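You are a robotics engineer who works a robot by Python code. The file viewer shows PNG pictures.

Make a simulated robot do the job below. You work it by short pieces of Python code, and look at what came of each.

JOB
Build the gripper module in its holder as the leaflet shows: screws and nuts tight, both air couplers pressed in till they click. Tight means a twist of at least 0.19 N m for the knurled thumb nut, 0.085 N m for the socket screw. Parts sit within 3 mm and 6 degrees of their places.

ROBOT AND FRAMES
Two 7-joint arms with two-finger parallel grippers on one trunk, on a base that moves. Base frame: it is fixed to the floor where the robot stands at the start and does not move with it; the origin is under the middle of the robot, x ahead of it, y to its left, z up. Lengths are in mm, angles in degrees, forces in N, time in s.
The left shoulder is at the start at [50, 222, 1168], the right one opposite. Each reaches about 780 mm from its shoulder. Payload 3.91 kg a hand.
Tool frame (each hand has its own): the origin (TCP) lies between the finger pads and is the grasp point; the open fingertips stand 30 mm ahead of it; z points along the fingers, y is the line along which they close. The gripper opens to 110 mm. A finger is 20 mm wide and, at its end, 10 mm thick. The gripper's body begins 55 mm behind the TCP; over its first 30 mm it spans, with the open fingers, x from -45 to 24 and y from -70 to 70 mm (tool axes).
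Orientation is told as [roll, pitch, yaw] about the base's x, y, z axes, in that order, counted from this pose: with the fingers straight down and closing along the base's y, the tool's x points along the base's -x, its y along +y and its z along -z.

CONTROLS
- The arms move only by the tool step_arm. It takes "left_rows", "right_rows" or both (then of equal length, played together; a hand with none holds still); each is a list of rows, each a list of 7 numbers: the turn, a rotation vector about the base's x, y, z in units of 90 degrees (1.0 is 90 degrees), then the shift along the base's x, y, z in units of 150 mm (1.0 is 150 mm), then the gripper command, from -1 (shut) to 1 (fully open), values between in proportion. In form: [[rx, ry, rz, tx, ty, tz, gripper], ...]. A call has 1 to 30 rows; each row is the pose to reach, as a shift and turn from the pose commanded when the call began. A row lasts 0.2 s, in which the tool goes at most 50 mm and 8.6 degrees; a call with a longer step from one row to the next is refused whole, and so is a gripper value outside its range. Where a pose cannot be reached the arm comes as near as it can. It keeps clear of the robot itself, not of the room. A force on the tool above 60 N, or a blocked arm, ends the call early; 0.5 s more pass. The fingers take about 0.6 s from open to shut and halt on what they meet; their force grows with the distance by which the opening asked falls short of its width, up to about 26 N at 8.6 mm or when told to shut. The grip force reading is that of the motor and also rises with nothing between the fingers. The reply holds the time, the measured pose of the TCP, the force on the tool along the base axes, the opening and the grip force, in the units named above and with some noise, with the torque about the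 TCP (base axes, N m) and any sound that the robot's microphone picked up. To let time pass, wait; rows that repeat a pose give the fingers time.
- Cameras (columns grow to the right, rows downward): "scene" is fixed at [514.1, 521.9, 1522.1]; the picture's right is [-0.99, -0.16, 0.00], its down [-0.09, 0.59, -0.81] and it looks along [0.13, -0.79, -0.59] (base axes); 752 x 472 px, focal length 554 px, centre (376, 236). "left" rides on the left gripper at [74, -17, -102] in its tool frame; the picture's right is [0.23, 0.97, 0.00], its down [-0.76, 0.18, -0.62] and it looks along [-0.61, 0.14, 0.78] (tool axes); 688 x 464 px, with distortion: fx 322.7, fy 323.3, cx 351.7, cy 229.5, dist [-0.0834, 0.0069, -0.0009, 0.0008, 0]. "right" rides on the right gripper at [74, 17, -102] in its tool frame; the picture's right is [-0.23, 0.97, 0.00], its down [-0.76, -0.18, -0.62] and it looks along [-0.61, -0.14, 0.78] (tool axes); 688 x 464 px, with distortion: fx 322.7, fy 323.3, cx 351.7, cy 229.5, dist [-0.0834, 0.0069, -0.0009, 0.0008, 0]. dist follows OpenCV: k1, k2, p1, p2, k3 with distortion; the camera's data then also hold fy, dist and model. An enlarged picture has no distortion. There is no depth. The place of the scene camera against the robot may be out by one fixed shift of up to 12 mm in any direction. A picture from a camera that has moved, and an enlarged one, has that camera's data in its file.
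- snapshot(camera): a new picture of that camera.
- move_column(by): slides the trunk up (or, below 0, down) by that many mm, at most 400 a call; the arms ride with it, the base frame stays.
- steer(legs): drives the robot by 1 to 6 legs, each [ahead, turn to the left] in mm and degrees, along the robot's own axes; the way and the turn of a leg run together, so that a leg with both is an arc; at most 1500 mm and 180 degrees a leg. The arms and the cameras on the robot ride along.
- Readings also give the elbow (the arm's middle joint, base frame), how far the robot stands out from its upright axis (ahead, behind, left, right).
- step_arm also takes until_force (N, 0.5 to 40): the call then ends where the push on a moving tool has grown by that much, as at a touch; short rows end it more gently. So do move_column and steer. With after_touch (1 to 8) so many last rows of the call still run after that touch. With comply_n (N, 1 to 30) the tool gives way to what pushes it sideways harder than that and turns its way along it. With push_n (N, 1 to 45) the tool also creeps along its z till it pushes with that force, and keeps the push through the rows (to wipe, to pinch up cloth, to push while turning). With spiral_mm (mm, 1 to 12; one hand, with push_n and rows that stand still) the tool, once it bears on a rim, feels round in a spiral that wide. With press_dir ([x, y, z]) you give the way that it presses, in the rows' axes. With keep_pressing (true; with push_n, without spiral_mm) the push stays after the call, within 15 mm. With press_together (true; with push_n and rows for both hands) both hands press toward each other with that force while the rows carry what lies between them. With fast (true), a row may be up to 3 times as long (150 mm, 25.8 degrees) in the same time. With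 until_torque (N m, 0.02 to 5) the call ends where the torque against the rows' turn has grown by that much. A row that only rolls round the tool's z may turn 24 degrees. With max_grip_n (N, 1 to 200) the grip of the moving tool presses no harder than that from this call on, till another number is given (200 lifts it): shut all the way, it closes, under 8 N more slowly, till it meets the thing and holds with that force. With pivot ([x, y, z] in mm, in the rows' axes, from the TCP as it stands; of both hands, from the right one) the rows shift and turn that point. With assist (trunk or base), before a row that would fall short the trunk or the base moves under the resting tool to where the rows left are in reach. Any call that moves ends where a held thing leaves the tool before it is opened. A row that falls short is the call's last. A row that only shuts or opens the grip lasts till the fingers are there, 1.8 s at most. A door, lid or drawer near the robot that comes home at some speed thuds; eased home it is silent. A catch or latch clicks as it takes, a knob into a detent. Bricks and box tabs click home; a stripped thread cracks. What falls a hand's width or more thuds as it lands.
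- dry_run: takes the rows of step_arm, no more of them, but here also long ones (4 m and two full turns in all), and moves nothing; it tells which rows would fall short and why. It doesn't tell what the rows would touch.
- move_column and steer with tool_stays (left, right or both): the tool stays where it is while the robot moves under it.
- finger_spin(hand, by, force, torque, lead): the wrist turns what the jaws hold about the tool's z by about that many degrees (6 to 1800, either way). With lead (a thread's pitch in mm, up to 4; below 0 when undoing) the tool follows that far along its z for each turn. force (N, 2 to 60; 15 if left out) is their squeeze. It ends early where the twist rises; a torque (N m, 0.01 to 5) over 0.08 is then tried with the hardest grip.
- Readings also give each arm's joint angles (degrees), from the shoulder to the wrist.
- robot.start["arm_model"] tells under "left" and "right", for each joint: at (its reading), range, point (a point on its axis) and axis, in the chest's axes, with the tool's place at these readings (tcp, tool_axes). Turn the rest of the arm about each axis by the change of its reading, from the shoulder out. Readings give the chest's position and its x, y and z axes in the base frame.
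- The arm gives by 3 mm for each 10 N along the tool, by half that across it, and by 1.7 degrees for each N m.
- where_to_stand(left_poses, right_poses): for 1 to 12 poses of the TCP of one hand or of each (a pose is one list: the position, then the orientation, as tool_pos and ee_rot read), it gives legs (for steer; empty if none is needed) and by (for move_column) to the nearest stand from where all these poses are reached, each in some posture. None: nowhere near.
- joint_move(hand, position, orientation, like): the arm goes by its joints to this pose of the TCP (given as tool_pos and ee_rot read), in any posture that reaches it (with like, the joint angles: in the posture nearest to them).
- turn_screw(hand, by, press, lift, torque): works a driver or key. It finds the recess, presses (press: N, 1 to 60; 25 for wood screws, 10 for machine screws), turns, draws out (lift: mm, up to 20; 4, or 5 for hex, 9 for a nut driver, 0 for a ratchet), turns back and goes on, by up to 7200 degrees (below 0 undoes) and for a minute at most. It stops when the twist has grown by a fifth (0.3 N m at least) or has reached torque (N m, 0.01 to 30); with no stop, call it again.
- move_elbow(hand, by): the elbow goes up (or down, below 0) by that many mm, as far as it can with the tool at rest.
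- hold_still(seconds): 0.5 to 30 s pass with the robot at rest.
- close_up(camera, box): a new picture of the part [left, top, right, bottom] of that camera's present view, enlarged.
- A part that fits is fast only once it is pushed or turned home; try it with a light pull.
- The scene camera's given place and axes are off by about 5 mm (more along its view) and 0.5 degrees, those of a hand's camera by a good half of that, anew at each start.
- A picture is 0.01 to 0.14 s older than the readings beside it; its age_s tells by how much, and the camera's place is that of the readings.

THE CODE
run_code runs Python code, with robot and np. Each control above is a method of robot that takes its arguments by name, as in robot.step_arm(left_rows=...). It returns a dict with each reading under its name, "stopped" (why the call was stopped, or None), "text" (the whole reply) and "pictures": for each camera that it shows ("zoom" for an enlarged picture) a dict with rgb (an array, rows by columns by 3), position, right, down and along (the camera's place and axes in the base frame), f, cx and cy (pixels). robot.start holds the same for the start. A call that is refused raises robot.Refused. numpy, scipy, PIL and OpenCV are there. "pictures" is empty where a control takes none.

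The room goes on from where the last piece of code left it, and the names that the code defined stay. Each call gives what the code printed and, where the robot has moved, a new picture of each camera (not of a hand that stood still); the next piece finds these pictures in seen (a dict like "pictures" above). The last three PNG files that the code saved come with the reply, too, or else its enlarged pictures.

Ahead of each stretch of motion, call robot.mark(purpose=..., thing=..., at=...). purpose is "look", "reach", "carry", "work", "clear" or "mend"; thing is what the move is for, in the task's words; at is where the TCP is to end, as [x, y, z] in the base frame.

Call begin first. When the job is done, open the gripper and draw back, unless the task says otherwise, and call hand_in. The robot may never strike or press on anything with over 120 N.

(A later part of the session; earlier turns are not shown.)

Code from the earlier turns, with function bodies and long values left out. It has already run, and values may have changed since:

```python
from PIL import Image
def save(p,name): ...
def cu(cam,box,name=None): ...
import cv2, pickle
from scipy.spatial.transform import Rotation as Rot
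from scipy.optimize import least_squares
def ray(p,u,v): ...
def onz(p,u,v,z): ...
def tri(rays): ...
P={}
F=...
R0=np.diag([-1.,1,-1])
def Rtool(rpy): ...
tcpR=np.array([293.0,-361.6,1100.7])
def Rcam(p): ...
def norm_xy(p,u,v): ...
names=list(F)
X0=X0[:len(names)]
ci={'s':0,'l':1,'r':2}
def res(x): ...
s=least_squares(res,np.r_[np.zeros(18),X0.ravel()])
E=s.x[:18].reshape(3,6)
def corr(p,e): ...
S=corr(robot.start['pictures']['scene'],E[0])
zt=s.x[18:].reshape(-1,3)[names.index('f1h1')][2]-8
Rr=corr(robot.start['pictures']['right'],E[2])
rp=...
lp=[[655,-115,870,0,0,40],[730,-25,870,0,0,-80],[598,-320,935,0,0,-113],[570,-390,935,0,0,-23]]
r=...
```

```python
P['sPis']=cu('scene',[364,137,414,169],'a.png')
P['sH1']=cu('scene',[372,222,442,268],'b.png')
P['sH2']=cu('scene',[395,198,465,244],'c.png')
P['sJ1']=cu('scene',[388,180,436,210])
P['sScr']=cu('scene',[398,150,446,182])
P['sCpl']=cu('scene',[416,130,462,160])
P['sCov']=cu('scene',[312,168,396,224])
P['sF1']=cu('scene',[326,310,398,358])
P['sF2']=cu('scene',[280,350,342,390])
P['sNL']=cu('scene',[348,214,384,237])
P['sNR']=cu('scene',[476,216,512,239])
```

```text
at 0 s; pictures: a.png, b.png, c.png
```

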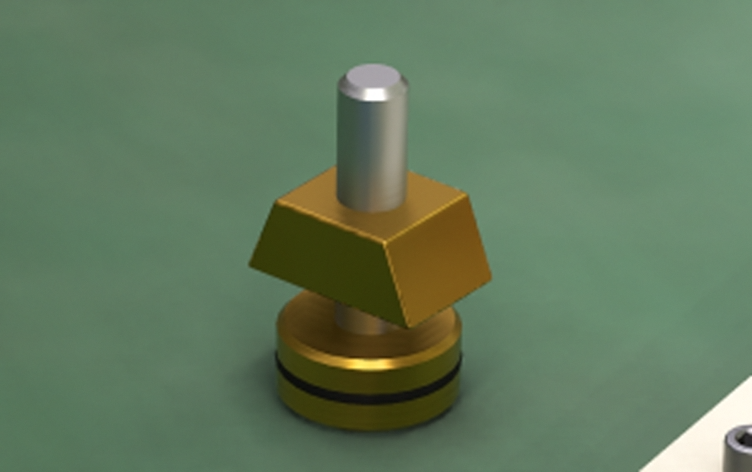

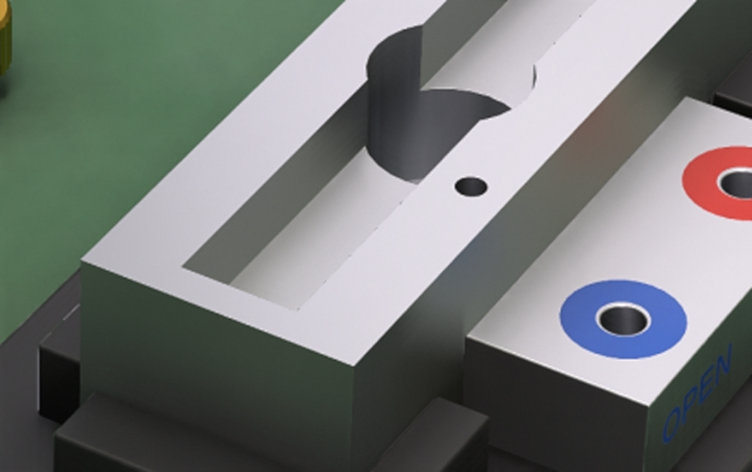

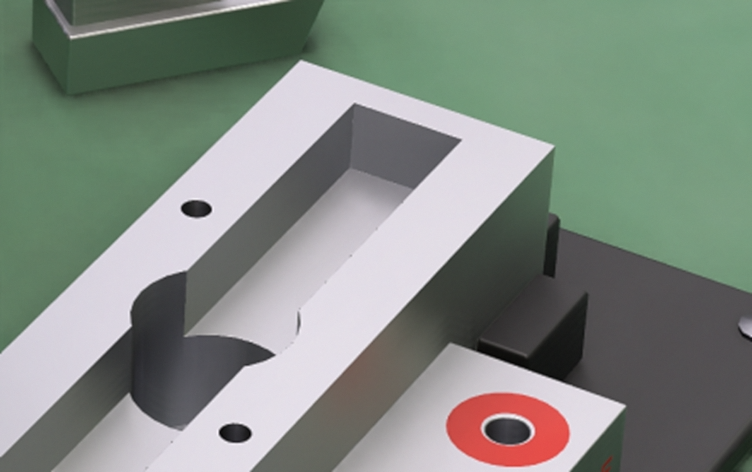

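```python
AM=robot.start['arm_model']
def fk(h,q,full=False):
    m=AM[h];R=np.eye(3);t=np.zeros(3);pts=[]
    for i in range(7):
        a=np.array(m['axis'][i]);a=a/np.linalg.norm(a);p=np.array(m['point'][i])
        pts.append(R@p+t)
        Ri=Rot.from_rotvec(a*np.radians(q[i]-m['at'][i])).as_matrix()
        t=R@(p-Ri@p)+t;R=R@Ri
    T=R@np.array(m['tcp'])+t;RT=R@np.array(m['tool_axes']).T
    return (T,RT,pts) if full else (T,RT)
def ik(h,pos,Rt,base,q0,w=0.02):
    Rb=Rot.from_euler('z',base[2],degrees=True).as_matrix()
    p=Rb.T@(np.array(pos)-[base[0],base[1],base[3]]);Rd=Rb.T@Rt
    rg=np.array(AM[h]['range']);q0=np.clip(q0,rg[:,0]+3.1,rg[:,1]-3.1)
    def f(q):
        T,R=fk(h,q);return np.r_[T-p,np.degrees(Rot.from_matrix(R@Rd.T).as_rotvec())*5,w*(q-q0)]
    s=least_squares(f,q0,bounds=(rg[:,0]+3,rg[:,1]-3));return s.x,np.linalg.norm(s.fun[:6])
base=[250,-200,-16,1168]
np.set_printoptions(precision=1,suppress=True,linewidth=150)
for h,ps in [('right',rp),('left',lp)]:
    for p in ps:
        q,e=ik(h,p[:3],Rtool(p[3:]),base,np.array(AM[h]['at']));print(h,p,q,round(e,1),fk(h,q,True)[2][3])
np.set_printoptions(precision=2,suppress=True,linewidth=150)
Sp=corr(P['sPis'],E[0])
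for uv in [(277,203),(385,242),(467,195)]: print(onz(Sp,*uv,823+38))
Sp=corr(P['sH1'],E[0])
for uv in [(81,262),(354,365),(182,267),(299,310),(471,186)]: print(onz(Sp,*uv,875.7))
Sp=corr(P['sH2'],E[0])
for uv in [(301,60),(555,146),(355,103),(462,140),(196,208.5),(235,432.5)]: print(onz(Sp,*uv,875.7))
```

```text
right [684, -705, 900, 0, 0, -23] [  65.1   40.3  -55.7   57.7 -115.2   94.1 -162.2] 0.0 [ 270.3 -402.1  -89.9]
right [684, -705, 980, 0, 0, -23] [  72.9   41.4  -54.6   60.3 -113.5  103.5 -160.9] 0.0 [ 277.  -406.9  -57.7]
right [583, -356, 905, 0, 0, 67] [ 104.9   19.7 -120.9  115.1  -90.1   61.4 -169. ] 18.5 [ 329.  -306.4   63.5]
right [583, -356, 1000, 0, 0, 67] [  89.6   26.3  -85.2  117.2  -90.    95.1 -169. ] 25.7 [ 325.6 -336.2   -0.3]
right [620, -525, 870, 0, 0, -60] [  46.9   39.8  -51.6   99.2 -120.6  101.2  -90.7] 0.0 [ 233.  -400.5 -153.9]
right [368, -680, 870, 0, 0, 80] [  90.6   65.7 -144.   141.  -145.3   76.4 -169. ] 183.1 [ 183.6 -488.5  -14.9]
right [725, -490, 865, 0, 0, 67] [ 108.2   16.6 -144.    98.7 -100.    38.5 -169. ] 110.9 [ 329.2 -295.7   74.9]
right [550, -780, 885, 0, 0, -23] [  45.4   64.7  -44.2   77.9 -107.9   90.2 -167.2] 0.0 [ 159.9 -485.2  -88. ]
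right [424, -447, 858, 0, 0, -23] [  27.4   55.   -57.7  141.  -127.2   99.8 -100.2] 8.8 [ 144.4 -456.2 -159. ]
right [690, -410, 858, 0, 0, -23] [  57.4   18.8  -64.3   81.7 -122.7   97.6 -119.5] 0.0 [ 296.9 -301.2 -147.6]
right [526, -359, 890, 0, 0, -23] [  45.3   27.1  -63.6  124.1 -122.8  112.   -92. ] 0.0 [ 250.3 -341.8 -185.8]
right [785, -510, 865, 0, 0, 67] [ 105.4   14.9 -144.    90.1 -102.1   36.3 -169. ] 142.5 [ 334.5 -287.4   61.7]
left [655, -115, 870, 0, 0, 40] [  93.8   49.3 -117.1  118.2  -99.6   67.6  -53.7] 0.0 [257.9 436.1   4.8]
left [730, -25, 870, 0, 0, -80] [ 111.7   49.  -144.   116.7 -105.    52.5 -169. ] 67.0 [245.7 439.1  60.4]
left [598, -320, 935, 0, 0, -113] [ 105.5    7.1 -114.2  111.4  -90.    64.8 -169. ] 52.8 [339.  240.7  71.6]
left [570, -390, 935, 0, 0, -23] [  99.9   -4.5 -108.1   89.2  -79.3   71.6  -96.7] 0.0 [341.9 180.1  44.5]
[ 699.3  -691.56  861.  ]
[ 679.37 -681.08  861.  ]
[ 668.11 -699.81  861.  ]
[ 643.47 -285.55  875.7 ]
[ 590.52 -264.21  875.7 ]
[ 625.03 -287.19  875.7 ]
[ 602.28 -278.24  875.7 ]
[ 575.51 -320.45  875.7 ]
[ 575.59 -447.8   875.7 ]
[ 522.53 -425.33  875.7 ]
[ 563.31 -433.96  875.7 ]
[ 541.01 -424.33  875.7 ]
[ 590.81 -391.59  875.7 ]
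[ 575.5  -320.36  875.7 ]
at 0 s; pictures: none, as the robot has not moved
```

```python
def sim(legs):
    x=y=h=0
    for L,t in legs:
        t=np.radians(t)
        x+=L/t*(np.sin(h+t)-np.sin(h));y+=-L/t*(np.cos(h+t)-np.cos(h));h+=t
    return np.array([x,y,np.degrees(h)])
s=least_squares(lambda v:np.r_[sim([[v[0],v[2]],[v[1],-16-v[2]]])[:2]-[248,-200],v[0]*1.6-v[1]],[130,200,-60])
legs=[[round(s.x[0],1),round(s.x[2],1)],[round(s.x[1],1),round(-16-s.x[2],1)]];print(legs,sim(legs))
robot.mark(purpose='reach',thing='piston',at=[430,-628,1101])
r=robot.steer(legs=legs);print(r['text']);last=r
```

```text
[[np.float64(128.3), np.float64(-67.8)], [np.float64(205.3), np.float64(51.8)]] [ 248.04 -199.94  -16.  ]
t: 5.9
left_tool_pos: [551.5, -361.4, 1162.6]
left_ee_rot: [0.0, 0.0, -16.4]
left_force: [0.2, 0.8, 0.0]
left_ft_torque: [0.0, -0.01, -0.01]
left_gripper_width: 109.9
left_grasp_force: 0.1
left_joint angles: [121.8, 3.4, -88.8, 89.1, -58.2, 93.3, -93.0]
left_elbow: [602.5, -77.6, 1328.1]
right_tool_pos: [426.5, -632.8, 1100.6]
right_ee_rot: [0.0, -0.1, -16.3]
right_force: [0.8, 0.2, -0.2]
right_ft_torque: [-0.03, 0.0, 0.01]
right_gripper_width: 109.8
right_grasp_force: 0.1
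right_joint angles: [52.7, 85.3, -23.7, 125.0, -74.8, 115.2, -138.5]
right_elbow: [184.7, -720.7, 1161.8]
trunk travel left (down, up): [-410.0, 72.0]
robot x, y, heading: [249.7, -200.5, -16.8]
stands out: [383.0, 293.0, 293.0, 583.0]
chest position: [248.3, -202.4, 1167.8]
chest axes: [[0.9589, -0.2836, -0.0001], [0.2836, 0.9589, -0.0001], [0.0001, 0.0001, 1.0]]
at 6 s; pictures: scene, right, left
```

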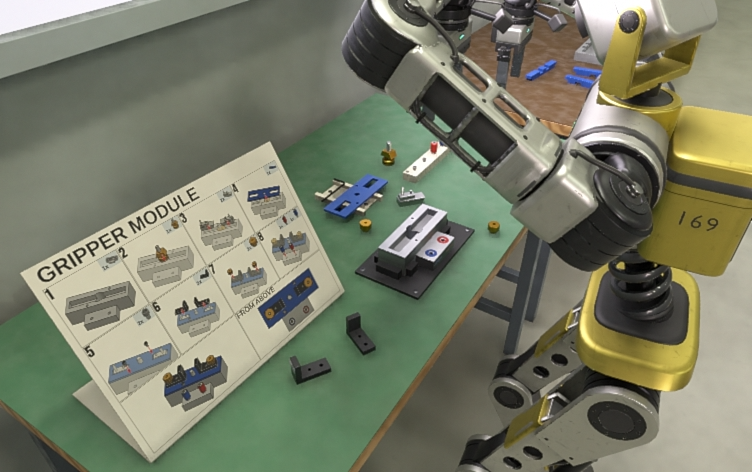

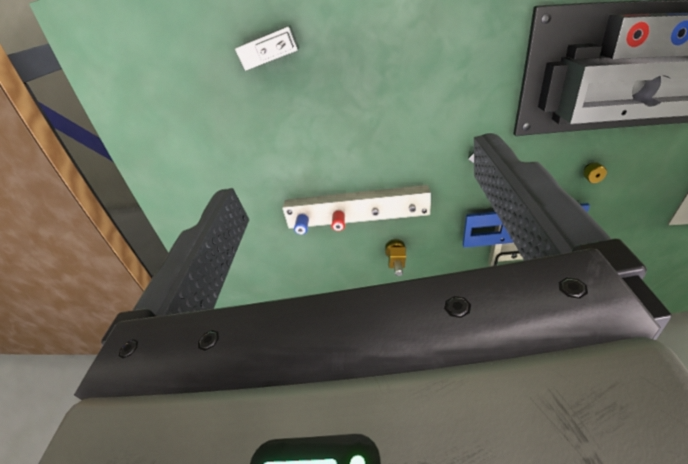

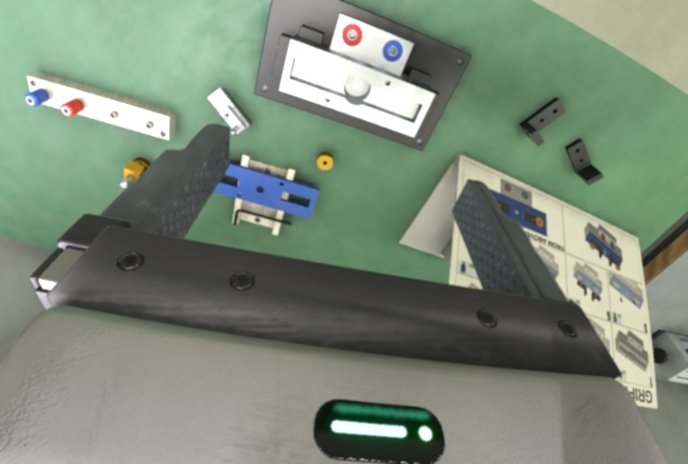

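```python
for h in ['left','right']:
    p=seen[h];Rt=Rtool(last[h+'_ee_rot']);print(h,Rt.T@(p['position']-last[h+'_tool_pos']),p['age_s'])
P['lH2']=cu('left',[250,0,480,155],'a.png')
P['lC2']=cu('left',[190,130,350,240],'b.png')
P['lB2']=cu('left',[15,60,260,200],'c.png')
print(P['lH2']['position'],seen['left']['position'])
```

```text
left [  73.77  -15.35 -102.5 ] 0.047
right [  71.88   18.73 -102.03] 0.053
[ 476.4 -355.3 1265.1] [ 476.4 -355.3 1265.1]
at 6 s; pictures: a.png, b.png, c.png
```

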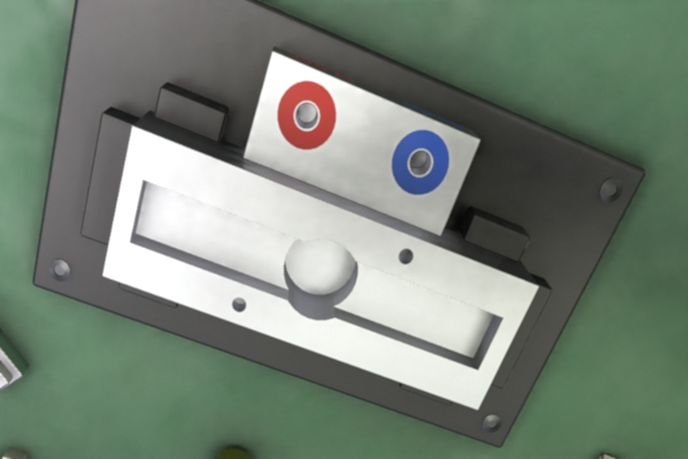

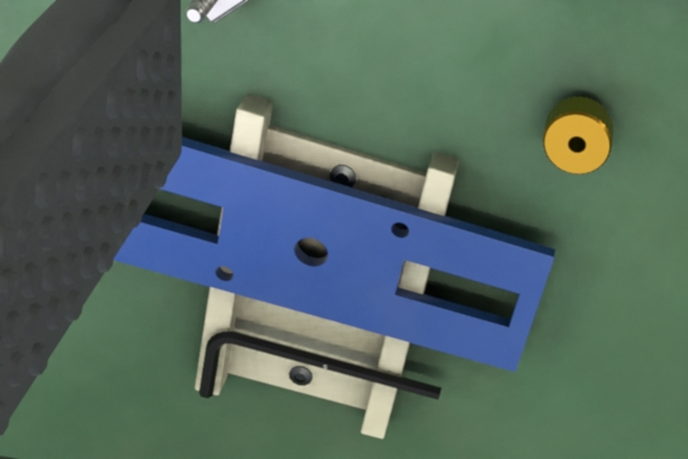

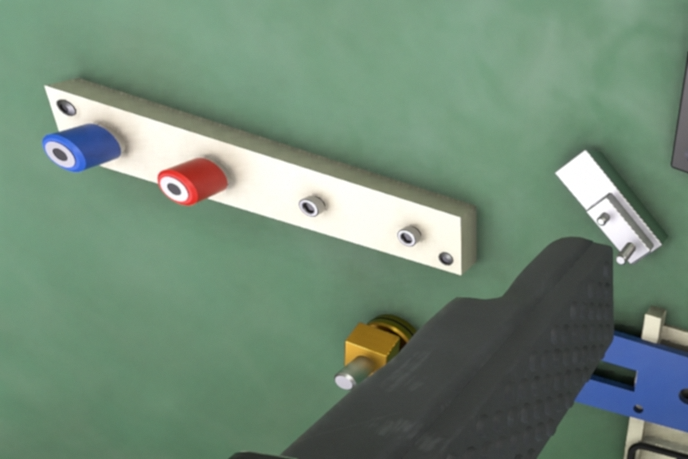

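```python
P['rH2']=cu('right',[505,0,688,190],'a.png')
P['rB2']=cu('right',[275,175,440,285],'b.png')
P['rJ2']=cu('right',[215,15,315,80],'c.png')
```

```text
at 6 s; pictures: a.png, b.png, c.png
```

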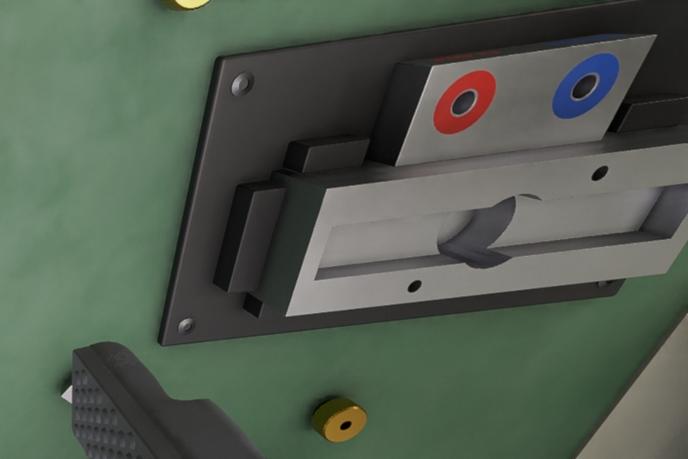

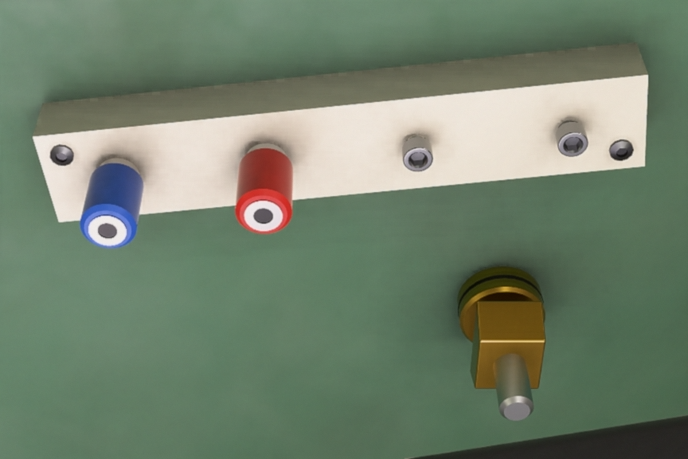

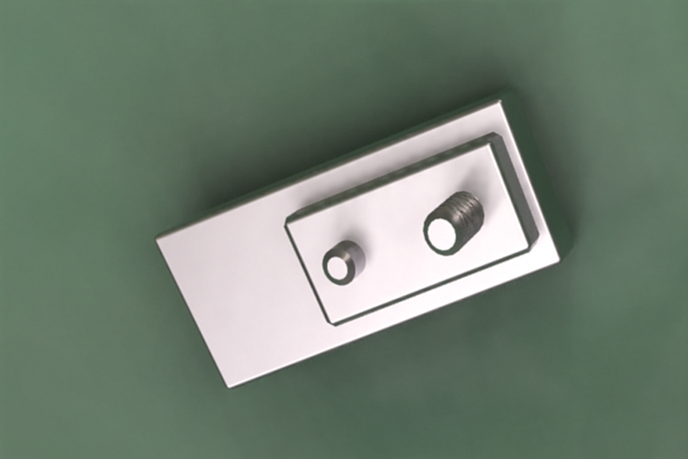

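```python
P['rP2']=cu('right',[360,232,435,282],'a.png')
P['lF2']=cu('left',[500,90,630,190],'b.png')
P['lJ2']=cu('left',[185,80,275,140],'c.png')
```

```text
at 6 s; pictures: a.png, b.png, c.png
```

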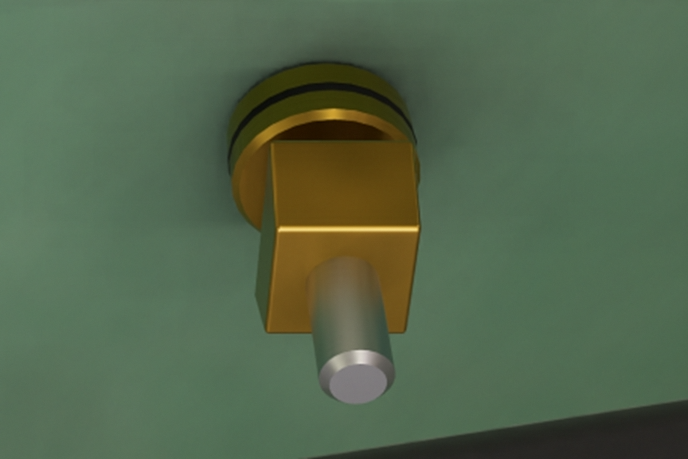

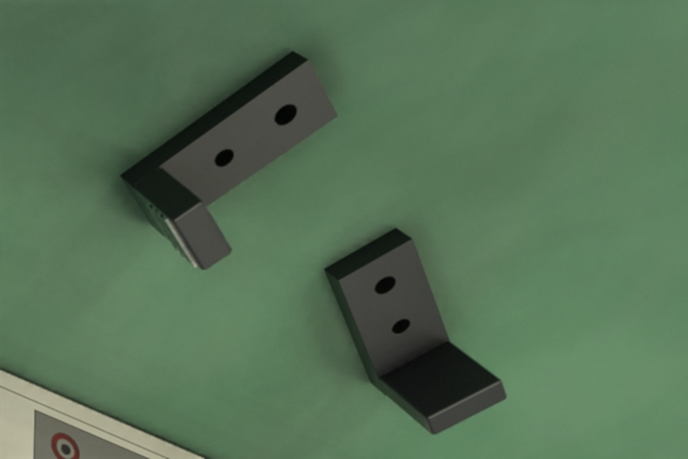

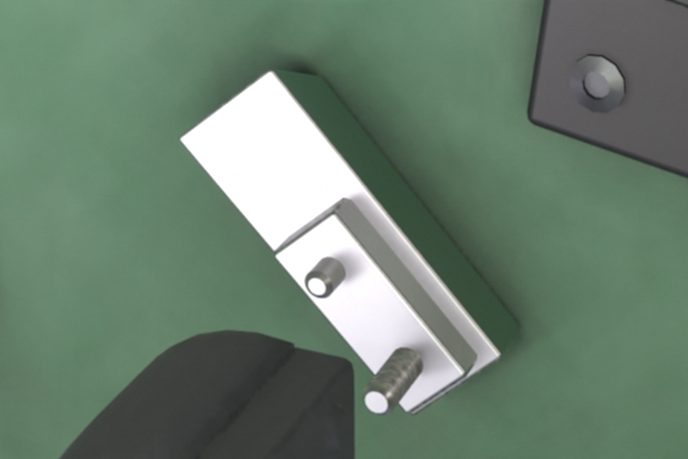

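```python
def add(name,**kw): F.setdefault(name,{}).update(kw)
add('red',lH2=(306.5,115),rH2=(464.5,102.5),sH2=(508,429))
add('blue',lH2=(420.5,161.5),rH2=(585.5,86),sH1=(623,319))
add('bolt1',rH2=(242,84));add('bolt2',lH2=(610.5,190));add('bolt3',lH2=(491.5,423.5))
add('bolt4',lH2=(60.5,270),rH2=(185.5,326),rH=(179,320),lJ2=(597,84))
add('holeN',lH2=(406,256.5),rH2=(599.5,173.5),sH1=(471,186),sH2=(235,432.5))
add('holeF',lH2=(239,304.5),rH2=(414.5,286.5),sH2=(196,208.5))
add('c1',lH2=(132,125),rH2=(326,188.5),sH2=(555,146))
add('c2',lH2=(103,275.5),rH2=(286,316.5),sH2=(301,60))
add('c3',lH2=(478,409),rH2=(665,273),sH1=(81,262))
add('c4',lH2=(538.5,285),sH1=(354,365))
add('nutL',lC2=(577,144),rH2=(345.5,425.5),sA=(461,388))
add('covC',lC2=(311,251.5),sA=(403.5,196.5))
add('covN',lC2=(400.5,229.5),sA=(405.5,256.5))
add('covF',lC2=(224.5,273),sA=(401,139.5))
add('cov3',lC2=(516,371),sA=(178,295));add('cov4',lC2=(554,256),sA=(327,349))
add('cplB',lB2=(59.5,154.5),rB2=(107.5,231),sB=(522,54.5))
add('cplR',lB2=(173.5,188.5),rB2=(263,215.5),sB=(472.5,96.5))
add('scr2',lB2=(309,207.5),rB2=(418,159),sB=(417.5,184.5))
add('scr1',lB2=(407,238.5),rB2=(573,143.5),sB=(363,231.5))
add('blkb1',lB2=(446,258.5),rB2=(621.5,151),sB=(323,257.5))
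add('blkb2',lB2=(65.5,107.5),rB2=(61.5,155.5),sB=(552.5,103))
add('pis',lB2=(344.5,381.5),rP2=(357.5,383.5),sPis=(373,76))
add('j2tip',rJ2=(441,235));add('j2c1',rJ2=(560,261));add('j2c2',rJ2=(501,99))
add('j2pin',rJ2=(337.5,268.5),rJ=(243,273))
add('j2c3',rJ2=(156,239),rJ=(143.5,202),sJ=(458,154));add('j2c4',rJ2=(228,388),rJ=(189,276),sJ=(358,138))
F['j2tip']['sJ']=(390,136)
add('j1tip',lJ2=(376,402));add('j1pin',lJ2=(317,286.5),sB=(342.5,362.5))
add('j1c3',lJ2=(272,70),sB=(421,401.5));add('j1c4',lJ2=(180,139),sB=(402,373),lH=(119,274))
add('j1c2',lJ2=(501,355),sB=(281,428))
add('f1h1',lF2=(224,157.5));add('f1h2',lF2=(286,114.5));add('f2h2',lF2=(385,285));add('f2h1',lF2=(401,326),sF=(242,338))
def station(c):
    return (c[0],)+tuple(np.round(P[c]['position'],1))
def BA():
    names=list(F);st=sorted({station(c) for k in F for c in F[k]});ns=len(st)
    X0=np.array([tri([ray(P[c],*uv) for c,uv in F[k].items()])[0] for k in names])
    obs=[(i,st.index(station(c)),norm_xy(P[c],*uv),min(P[c]['f'],3000 if c[0]=='s' else 1500)) for i,k in enumerate(names) for c,uv in F[k].items()]
    Rs={station(c):Rcam(P[c]) for k in F for c in F[k]}
    oi=np.array([o[0] for o in obs]);os_=np.array([o[1] for o in obs]);oxy=np.array([o[2] for o in obs]);of=np.array([o[3] for o in obs])
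    def poses(x):
        M=x[:18].reshape(3,6);D=x[18:18+6*ns].reshape(ns,6);R=[];O=[]
        for j,s_ in enumerate(st):
            e=M[ci[s_[0]]]+D[j];R.append(Rs[s_]@Rot.from_rotvec(np.radians(e[3:])).as_matrix());O.append(np.array(s_[1:])+Rs[s_]@e[:3])
        return M,D,np.array(R),np.array(O)
    def res(x):
        M,D,R,O=poses(x);X=x[18+6*ns:].reshape(-1,3)
        q=np.einsum('nij,ni->nj',R[os_],X[oi]-O[os_])
        out=list(((q[:,:2]/q[:,2:]-oxy)*of[:,None]/0.7).ravel())
        out+=list(M[0]/[8,8,8,.4,.4,.4])+list(M[1]/[2,2,2,.2,.2,.2])+list(M[2]/[2,2,2,.2,.2,.2])+list((D/[.8,.8,.8,.08,.08,.08]).ravel())
        d=dict(zip(names,X))
        for a,b in [('bolt1','bolt2'),('bolt2','bolt3'),('bolt3','bolt4'),('red','blue'),('c1','c2'),('c1','c3'),('c1','c4'),('c1','holeN'),('c1','holeF'),('f1h1','f2h2'),('nutL','nutR'),('j1tip','j2tip'),('j1pin','j2pin'),('j1c3','j2c3'),('blkb1','blkb2')]:
            out.append((d[a][2]-d[b][2])/0.1)
        return np.array(out)
    s=least_squares(res,np.r_[np.zeros(18+6*ns),X0.ravel()],loss='soft_l1',f_scale=2)
    M,D,R,O=poses(s.x);X=dict(zip(names,s.x[18+6*ns:].reshape(-1,3)))
    rr=s.fun[:2*len(obs)].reshape(-1,2)*.7
    print('rms px',rr.std(),'bad',[(names[o[0]],st[o[1]][0],r_.round(1)) for o,r_ in zip(obs,rr) if np.abs(r_).max()>1.5])
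    return M,D,{s_:(O[j],R[j]) for j,s_ in enumerate(st)},X
M,D,ST,L=BA();print(M,D,sep='\n')
for k,x in L.items():print(k,x)
```

```text
rms px 0.3049185504492585 bad []
[[ 0.36  4.79  0.54 -0.45 -0.31 -0.24]
 [-0.76  2.37 -0.66 -0.18 -0.17 -0.13]
 [-0.18 -2.16  0.44 -0.05 -0.06 -0.03]]
[[-0.27  0.4  -0.19 -0.02 -0.03 -0.02]
 [ 0.15 -0.07  0.09 -0.01  0.01 -0.  ]
 [ 0.19 -0.35  0.17  0.01 -0.    0.05]
 [-0.22  0.03 -0.1  -0.02 -0.01 -0.06]
 [ 0.    0.05  0.01 -0.02 -0.01 -0.01]]
red [ 527.76 -360.43  852.7 ]
blue [ 547.04 -314.38  852.69]
nutR [ 425.75 -449.9   840.64]
bolt1 [ 479.16 -435.18  829.13]
bolt2 [ 566.54 -227.48  829.13]
bolt3 [ 673.53 -272.24  829.13]
holeN [ 577.67 -321.94  874.4 ]
holeF [ 593.15 -393.24  874.4 ]
c1 [ 524.68 -427.3   874.37]
c2 [ 578.13 -449.34  874.39]
f1h1 [ 646.11 -100.73  830.42]
f1h2 [633.17 -85.51 830.54]
f2h2 [694.44 -30.7  830.41]
j2tip [ 370.2  -678.55  864.48]
j2c1 [ 383.32 -671.41  835.63]
j2c2 [ 360.9  -666.37  836.  ]
j1tip [ 629.6  -523.26  864.48]
bolt4 [ 586.15 -480.03  829.11]
c3 [ 645.89 -287.73  874.32]
c4 [ 592.42 -265.65  874.38]
nutL [ 692.87 -409.56  840.64]
covC [ 732.03 -515.47  840.63]
covN [ 724.29 -479.56  840.73]
covF [ 739.89 -551.14  840.52]
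cov3 [ 792.64 -445.45  840.53]
cov4 [ 738.74 -423.34  840.8 ]
cplB [ 558.01 -784.01  871.26]
cplR [ 577.07 -737.95  871.28]
scr2 [ 596.45 -691.76  849.28]
scr1 [ 615.77 -645.76  849.3 ]
blkb1 [ 631.67 -634.14  841.57]
blkb2 [ 542.15 -795.72  841.56]
pis [ 687.86 -702.19  880.4 ]
j2pin [ 366.21 -698.    853.16]
j2c3 [ 348.8  -725.76  835.71]
j2c4 [ 371.18 -730.7   835.26]
j1pin [ 611.78 -532.31  853.17]
j1c3 [ 579.01 -535.87  835.7 ]
j1c4 [ 589.58 -556.43  835.52]
j1c2 [ 633.01 -508.7   834.4 ]
f2h1 [710.52 -18.97 830.51]
at 6 s; pictures: none, as the robot has not moved
```

```python
from scipy.ndimage import map_coordinates, gaussian_filter
def cu(cam,box,name=None):
    p=dict(robot.close_up(camera=cam,box=[float(b) for b in box])['pictures']['zoom']);p['cam']=cam[0]
    if name: save(p,name)
    return p
for k in P:P[k]=dict(P[k]);P[k]['cam']=k[0]
def stk(p): return (p['cam'],)+tuple(np.round(p['position'],1))
def pose(p):
    if stk(p) in ST: return ST[stk(p)]
    e=M[ci[p['cam']]];R=Rcam(p)
    return p['position']+R@e[:3],R@Rot.from_rotvec(np.radians(e[3:])).as_matrix()
def proj(p,X,ps=None):
    O,R=ps if ps is not None else pose(p);q=(np.atleast_2d(X)-O)@R;x=q[:,0]/q[:,2];y=q[:,1]/q[:,2]
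    if p.get('dist') is not None and np.any(p['dist']):
        k1,k2,p1,p2,k3=p['dist'];r2=x*x+y*y;g=1+k1*r2+k2*r2*r2
        x,y=x*g+2*p1*x*y+p2*(r2+2*x*x),y*g+p1*(r2+2*y*y)+2*p2*x*y
    return np.c_[x*p['f']+p['cx'],y*p.get('fy',p['f'])+p['cy']]
def cray(p,u,v):
    O,R=pose(p);d=R@np.r_[norm_xy(p,u,v),1];return O,d/np.linalg.norm(d)
def conz(p,u,v,z):
    o,d=cray(p,u,v);return o+d*(z-o[2])/d[2]
def seg(a,b,n=12,m=0.08):
    a=np.array(a,float);b=np.array(b,float);t=np.linspace(m,1-m,n)[:,None]
    return a+(b-a)*t,np.tile((b-a)/np.linalg.norm(b-a),(n,1))
def circ(c,r,n=24,a0=0,a1=360):
    a=np.radians(np.linspace(a0,a1,n,endpoint=(a1-a0)<360))
    return np.array(c,float)+r*np.c_[np.cos(a),np.sin(a),0*a],np.c_[-np.sin(a),np.cos(a),0*a]
def rect(x0,x1,y0,y1,z,nx=12,ny=8):
    return [seg((x0,y0,z),(x1,y0,z),nx),seg((x0,y1,z),(x1,y1,z),nx),seg((x0,y0,z),(x0,y1,z),ny),seg((x1,y0,z),(x1,y1,z),ny)]
def Rz(a): return Rot.from_euler('z',a,degrees=True).as_matrix()
def place(items,pos,yaw,tilt=(0,0)):
    R=Rot.from_rotvec(np.radians([tilt[0],tilt[1],0])).as_matrix()@Rz(yaw)
    return np.vstack([i[0] for i in items])@R.T+np.array(pos),np.vstack([i[1] for i in items])@R.T
def join(*ms): return np.vstack([m[0] for m in ms]),np.vstack([m[1] for m in ms])
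def search(p,X,T,rng,ps=None,thr=2.5):
    if 'sm' not in p: p['sm']=gaussian_filter(np.sqrt(p['rgb'].astype(np.float32)/255)*255 if False else p['rgb'].astype(np.float32),(0.8,0.8,0))
    uv=proj(p,X,ps);t=proj(p,X+T*0.05,ps)-uv;t/=np.linalg.norm(t,axis=1)[:,None]+1e-12;n=np.c_[-t[:,1],t[:,0]]
    H,W=p['rgb'].shape[:2];s=np.arange(-rng-1,rng+1.01,0.5);prof=0
    for o in (-1.5,0,1.5):
        q=uv[:,None]+s[None,:,None]*n[:,None]+o*t[:,None]-0.5
        prof=prof+np.stack([map_coordinates(p['sm'][...,c],[q[...,1],q[...,0]],order=1,mode='nearest') for c in range(3)],-1)/3
    g=np.linalg.norm(prof[:,2:]-prof[:,:-2],axis=2);s=s[1:-1]
    k=np.argmax(g*np.exp(-0.5*(s/(rng*0.9))**2),1);i=np.arange(len(X))
    ok=(k>0)&(k<len(s)-1)&(g[i,k]>thr)&(uv[:,0]>rng+3)&(uv[:,0]<W-rng-3)&(uv[:,1]>rng+3)&(uv[:,1]<H-rng-3)
    k=np.clip(k,1,len(s)-2);a,b,c=g[i,k-1],g[i,k],g[i,k+1]
    w=np.clip(g-0.6*b[:,None],0,None)*(np.abs(s[None]-s[k][:,None])<=2.01);d=(w*s).sum(1)/(w.sum(1)+1e-9)
    return uv+d[:,None]*n,n,ok
def efit(fn,x0,pics,rngs=(1.0,0.5,0.3),prior=None,camfn=None,verbose=True,minpx=2):
    # fn(x,p)->(X,T); rngs in mm
    x=np.array(x0,float);x0=x.copy()
    for rg in rngs:
        ob=[]
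        for p in pics:
            X,T=fn(x,p);ps=camfn(x) if camfn else pose(p);sc=p['f']/np.median((X-ps[0])@ps[1][:,2])
            ob.append((p,)+search(p,X,T,max(minpx,rg*sc),ps)+(sc,))
        def res(x):
            out=[(((proj(p,fn(x,p)[0],camfn(x) if camfn else None)-m)*n).sum(1)[ok])/max(0.5,sc*0.08) for p,m,n,ok,sc in ob]
            if prior is not None: out.append(np.repeat((x-x0)/np.array(prior),16)/2)
            return np.concatenate(out)
        s=least_squares(res,x,loss='cauchy',f_scale=1.0);x=s.x
    if verbose:
        k=sum(o[3].sum() for o in ob);print('fit n',k,'of',sum(len(o[3]) for o in ob),'inl',(np.abs(s.fun[:k])<1.5).sum())
    return x
def over(p,X,name=None,ps=None):
    im=p['rgb'].copy()
    for u,v in proj(p,X,ps):
        if abs(u)<3000 and abs(v)<3000: cv2.circle(im,(int(round((u-.5)*16)),int(round((v-.5)*16))),18,(255,0,255),-1,cv2.LINE_AA,4)
    if name: Image.fromarray(im).save(name)
    return im
def housing(d,slot=True):
    hl,hw,sl,sw,br,hx,hy,hr,px,py,pz,pr=d
    it=rect(-hl,hl,-hw,hw,0,30,12)+[circ((hx,hy,0),hr,12),circ((-hx,-hy,0),hr,12),circ((px,py,pz),pr),circ((-px,py,pz),pr)]
    if slot:
        for s_ in(1,-1):
            it+=[seg((s_*sl,-sw,0),(s_*sl,sw,0),8),seg((s_*12,sw,0),(s_*sl,sw,0)),seg((s_*12,-sw,0),(s_*sl,-sw,0))]
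        it+=[circ((0,0,0),br,8,62,118),circ((0,0,0),br,8,242,298)]
    return it
x0=[585.3,-357.5,874.4,67.26, 87.6,28.9,79.3,12.2,15.3,30,21,2.7,25,52,-21.7,11]
fn=lambda x,p:place(housing(x[4:]),x[:3],x[3])
x=efit(fn,x0,[P[k] for k in['sH1','sH2','lH2','rH2']],rngs=(1.5,0.8,0.4,0.3));print(x);HP=x[:4].copy();HD=x[4:].copy()
over(P['sH1'],fn(x,0)[0],'a.png');over(P['rH2'],fn(x,0)[0],'b.png')
def toH(X): return (np.array(X)-HP[:3])@Rz(HP[3])
def frH(X): return np.array(X,float)@Rz(HP[3]).T+HP[:3]
def vert(p,uv,xy):
    o,d=cray(p,*uv);t=(np.array(xy[:2])-o[:2])@d[:2]/(d[:2]@d[:2]);return o+d*t
print('slot floor',toH(vert(P['sH2'],(351,168),frH([-HD[2],-HD[3],0]))))
print('bore floor',toH(vert(P['lH2'],(314,294),frH([0,-HD[4],0]))))
for nm,a,b in [('w top',(385,242),(420,229)),('w top',(467,195),(277,229)),('w top',(277,203),(406,333)),('w bot',(408,328),(412,141)),('w bot',(492,279),(272,140))]:
    print(nm,tri([cray(P['sPis'],*a),cray(P['rP2'],*b)]))
```

```text
fit n 767 of 944 inl 691
[ 585.32 -357.46  874.39   67.22   87.75   28.98   79.67   12.3    16.29   29.89   20.98    2.97   24.91   51.77  -21.74   11.81]
slot floor [-79.78 -12.06 -15.96]
bore floor [  2.36 -15.41 -34.19]
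w top (array([ 683.15, -686.35,  857.99]), [0.07, 0.07])
w top (array([ 672.12, -706.36,  857.45]), [0.22, 0.22])
w top (array([ 703.54, -697.78,  857.79]), [0.37, 0.37])
w bot (array([ 678.44, -683.59,  843.34]), [0.18, 0.18])
w bot (array([ 666.92, -703.3 ,  843.22]), [0.05, 0.05])
at 6 s; pictures: a.png, b.png
```

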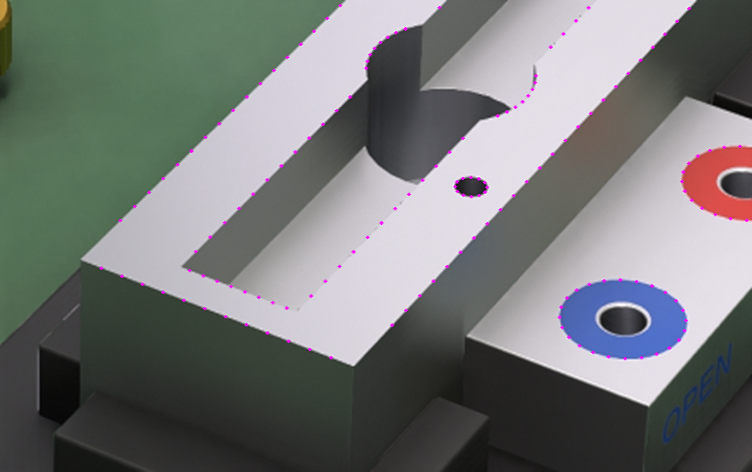

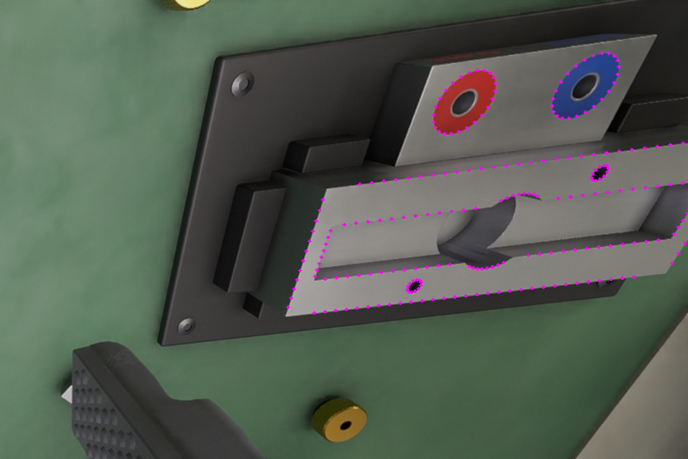

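```python
def sil(p,c,r,z0,z1,n=8,ps=None,Rm=np.eye(3),t=np.zeros(3)):
    # silhouette lines of an upright cylinder in a part frame (Rm,t)
    O=((ps or pose(p))[0]-t)@Rm;d=O[:2]-np.array(c[:2]);D=np.linalg.norm(d);a=np.arctan2(d[1],d[0]);b=np.arccos(min(1,r/D))
    return [seg((c[0]+r*np.cos(a+s*b),c[1]+r*np.sin(a+s*b),z0),(c[0]+r*np.cos(a+s*b),c[1]+r*np.sin(a+s*b),z1),n) for s in(1,-1)],np.degrees(a)
def piston(x,p):
    wl,ww,wz,bl,bz,pr,dr,dz,tr=x[4:13]
    s1,a=sil(p,(0,0),pr,-3,-18,Rm=Rz(x[3]),t=x[:3])
    it=rect(-wl,wl,-ww,ww,wz,8,8)+[seg((-bl,-ww,bz),(-bl,ww,bz)),circ((0,0,0),tr),circ((0,0,dz),dr,16,a-70,a+70)]+s1
    return place(it,x[:3],x[3])
x=efit(piston,[687.86,-702.19,880.4,-29.1,11.6,11.45,-22.6,17,-37.1,6,15,-60,4.5],[P['sPis'],P['rP2']],rngs=(1,.6,.3));print(x);PIS=x
over(P['sPis'],piston(x,P['sPis'])[0],'a.png');over(P['rP2'],piston(x,P['rP2'])[0],'b.png')
from scipy.interpolate import CubicSpline
G={'left':1.0,'right':1.0}
def gcmd(w): return float(np.clip(w/55-1,-1,1))
def cur(h): return np.array(last[h+'_tool_pos'],float),Rtool(last[h+'_ee_rot'])
def smooth(pts,rad=40):
    pts=[np.array(p,float) for p in pts];out=[pts[0]]
    for a,b,c in zip(pts,pts[1:],pts[2:]):
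        ra=min(rad,np.linalg.norm(a-b)/2);rc=min(rad,np.linalg.norm(c-b)/2)
        A=b+(a-b)/np.linalg.norm(a-b)*ra;C=b+(c-b)/np.linalg.norm(c-b)*rc
        out+=[(1-t)**2*A+2*t*(1-t)*b+t*t*C for t in np.linspace(0,1,12)]
    return np.array(out+[pts[-1]])
def mkrows(h,rel,rv=(0,0,0),w=None,n=None,turn=(0,1),gspan=(0,1),vmax=42,rad=40):
    # rel: way points as shifts; rv: total turn (deg rotvec)
    pts=smooth([np.zeros(3)]+list(rel),rad);s=np.r_[0,np.cumsum(np.linalg.norm(np.diff(pts,axis=0),axis=1))];Lh=s[-1];rv=np.array(rv,float)
    u=np.linspace(0,1,400);fr=np.clip((u-turn[0])/(turn[1]-turn[0]),0,1)
    c=np.r_[0,np.cumsum(np.maximum(np.diff(u)*Lh/vmax,np.diff(fr)*np.linalg.norm(rv)/8.2))]
    def prof(n):
        v=np.ones(n)
        if n>=3: v[0]=.55;v[-1]=.35
        if n>=5: v[-2]=.7
        return v
    if n is None:
        n=1
        while prof(n).sum()<c[-1]*(1.6 if n<3 else 1): n+=1
    uu=np.interp(np.cumsum(prof(n))/prof(n).sum()*c[-1],c,u);g0=G[h];g1=g0 if w is None else gcmd(w);rows=[]
    for a in uu:
        q=[np.interp(a*Lh,s,pts[:,i]) for i in range(3)];f=np.interp(a,u,fr);gf=np.clip((a-gspan[0])/(gspan[1]-gspan[0]),0,1)
        rows.append([float(v) for v in np.r_[rv*f/90,np.array(q)/150,g0+(g1-g0)*gf]])
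    return rows
def torows(h,way,yaw=None,**k):
    p,R=cur(h);rv=np.zeros(3)
    if yaw is not None: rv[2]=yaw-YAW[h]
    return mkrows(h,[np.array(q,float)-p for q in way],rv,**k)
YAW={'left':-16.4,'right':-16.4}
def brief(r,hs):
    for h in hs: print(h,'t',r['t'],'pos',r[h+'_tool_pos'],'rot',r[h+'_ee_rot'],'F',r[h+'_force'],'T',r[h+'_ft_torque'],'w',r[h+'_gripper_width'],'gf',r[h+'_grasp_force'],'q',r[h+'_joint angles'])
    std=('t:','left_','right_','trunk','robot x','stands','chest')
    for l in r['text'].split('\n'):
        if not l.startswith(std) or 'mean' in l: print('   >',l)
    if r['stopped']: print('STOPPED',r['stopped'])
def run(left=None,right=None,**k):
    global last
    a={}
    if left is not None:a['left_rows']=left
    if right is not None:a['right_rows']=right
    r=robot.step_arm(**a,**k);last=r
    for h,rows in(('left',left),('right',right)):
        if rows is not None:
            G[h]=rows[-1][6];y=r[h+'_ee_rot'][2];e=YAW[h]+rows[-1][2]*90;YAW[h]=y+360*round((e-y)/360)
    brief(r,[h for h,x in(('left',left),('right',right)) if x is not None]);return r
lr=torows('left',[[600,60,1100],[640,170,950]],36,w=45)
rr=torows('right',[[670,-698,1020],[687.9,-702.2,935]],-29.1,w=36,n=len(lr));print(len(lr))
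print(robot.dry_run(left_rows=lr,right_rows=rr)['text'])
```

```text
fit n 191 of 200 inl 133
[ 688.01 -702.12  880.52  -29.64   12.15   11.56  -22.82   16.77  -38.37    5.85   15.29  -60.59    4.48]
17
every row is in reach
at 6 s; pictures: scene, a.png, b.png
```

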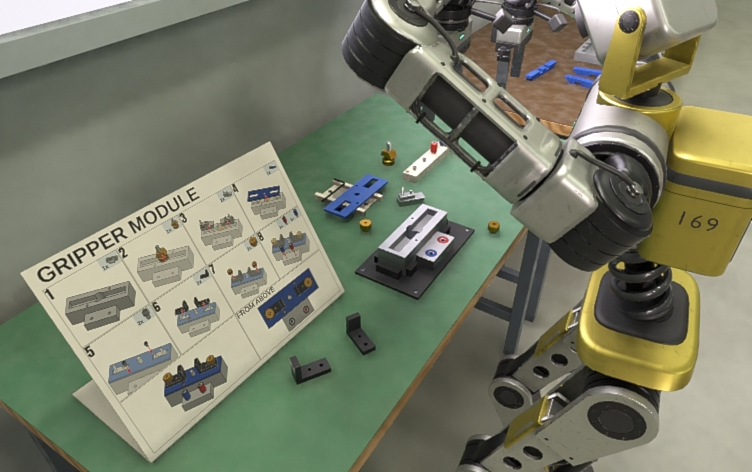

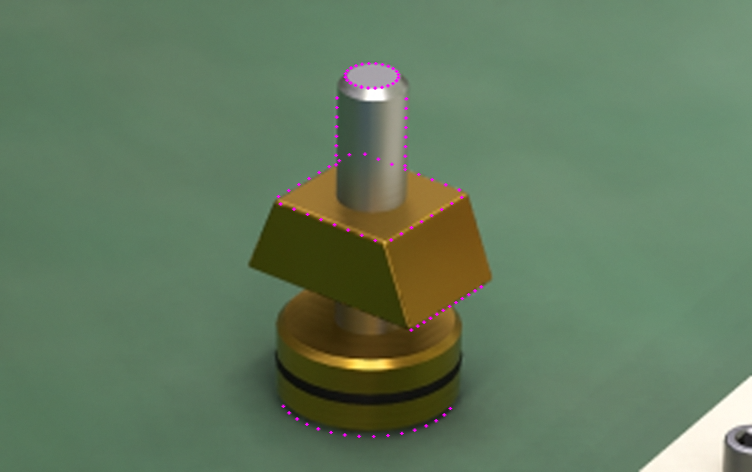

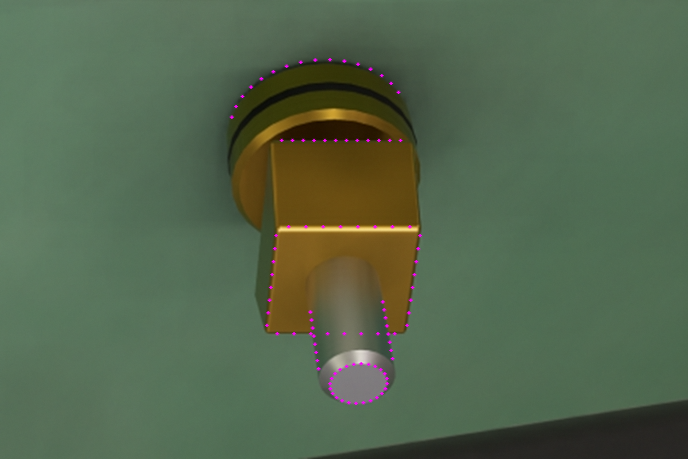

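```python
robot.mark(purpose='reach',thing='piston',at=[688,-702,892])
r=run(left=lr,right=rr);print(r['chest position'],r['left_elbow'],r['right_elbow'])
```

```text
left t 9.9 pos [639.5, 169.7, 949.7] rot [-0.1, 0.3, 35.7] F [0.6, -0.1, 0.9] T [0.0, 0.01, 0.03] w 46.4 gf 0.0 q [111.1, 107.8, -111.9, 118.9, -96.1, 91.5, -115.5]
right t 9.9 pos [688.4, -702.8, 934.1] rot [-0.1, 0.1, -28.9] F [-1.0, 0.8, 0.0] T [-0.01, -0.02, 0.01] w 34.9 gf 0.1 q [74.9, 41.4, -69.0, 57.7, -105.3, 93.0, -153.7]
   > left joints allow a turn about the tool's z of: [50.0, -290.0]
   > right joints allow a turn about the tool's z of: [330.0, -20.0]
[248.3, -202.6, 1167.6] [375.5, 292.5, 1134.0] [403.1, -670.8, 1116.4]
at 10 s; pictures: scene, right, left
```

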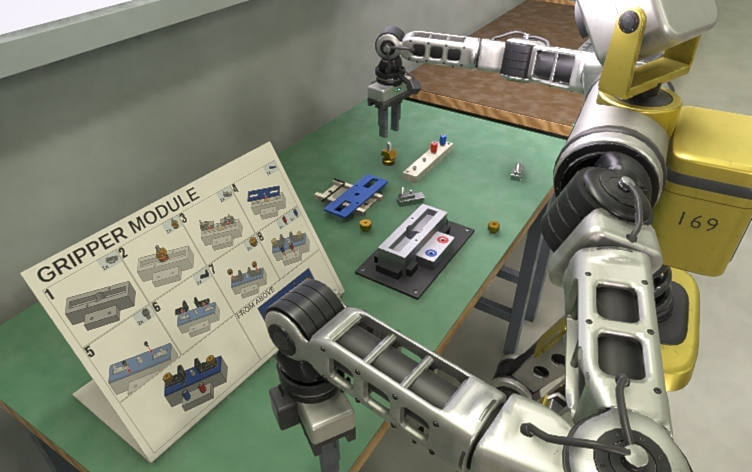

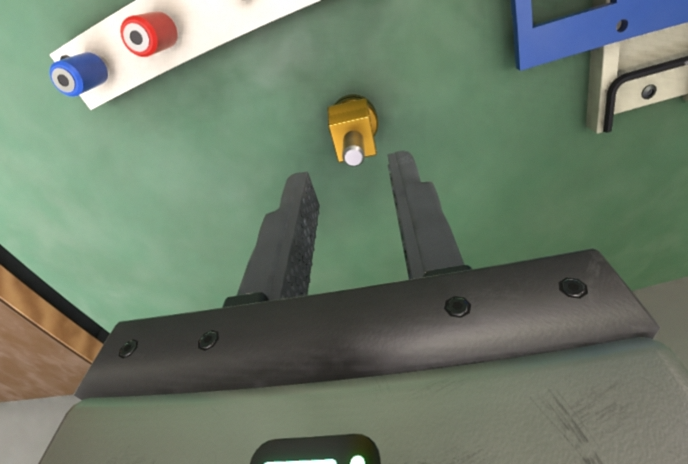

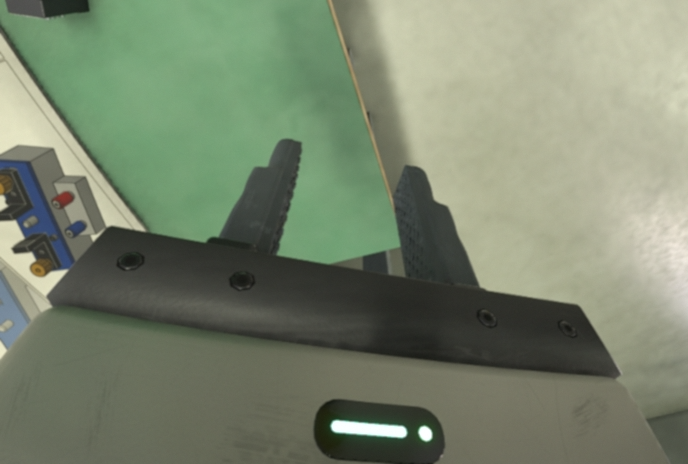

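```python
P['rP3']=cu('right',[265,90,445,215],'a.png')
P['rf3']=cu('right',[280,140,420,230],'b.png')
P['sf3']=cu('scene',[350,110,430,168],'c.png')
P['rB3']=cu('right',[30,0,260,125])
P['rC3']=cu('right',[500,0,688,145])
P['lf3']=cu('left',[260,125,445,230])
for h in ['left','right']:
    p=seen[h];Rt=Rtool(last[h+'_ee_rot']);print(h,Rt.T@(p['position']-last[h+'_tool_pos']),p['age_s'])
print(seen['right']['position'],P['rP3']['position'],P['rC3']['position'])
```

```text
left [  74.07  -16.66 -101.58] 0.036
right [  72.26   17.83 -101.51] 0.041
[ 634.  -652.2 1035.7] [ 634.  -652.2 1035.7] [ 634.  -652.2 1035.7]
at 10 s; pictures: a.png, b.png, c.png
```

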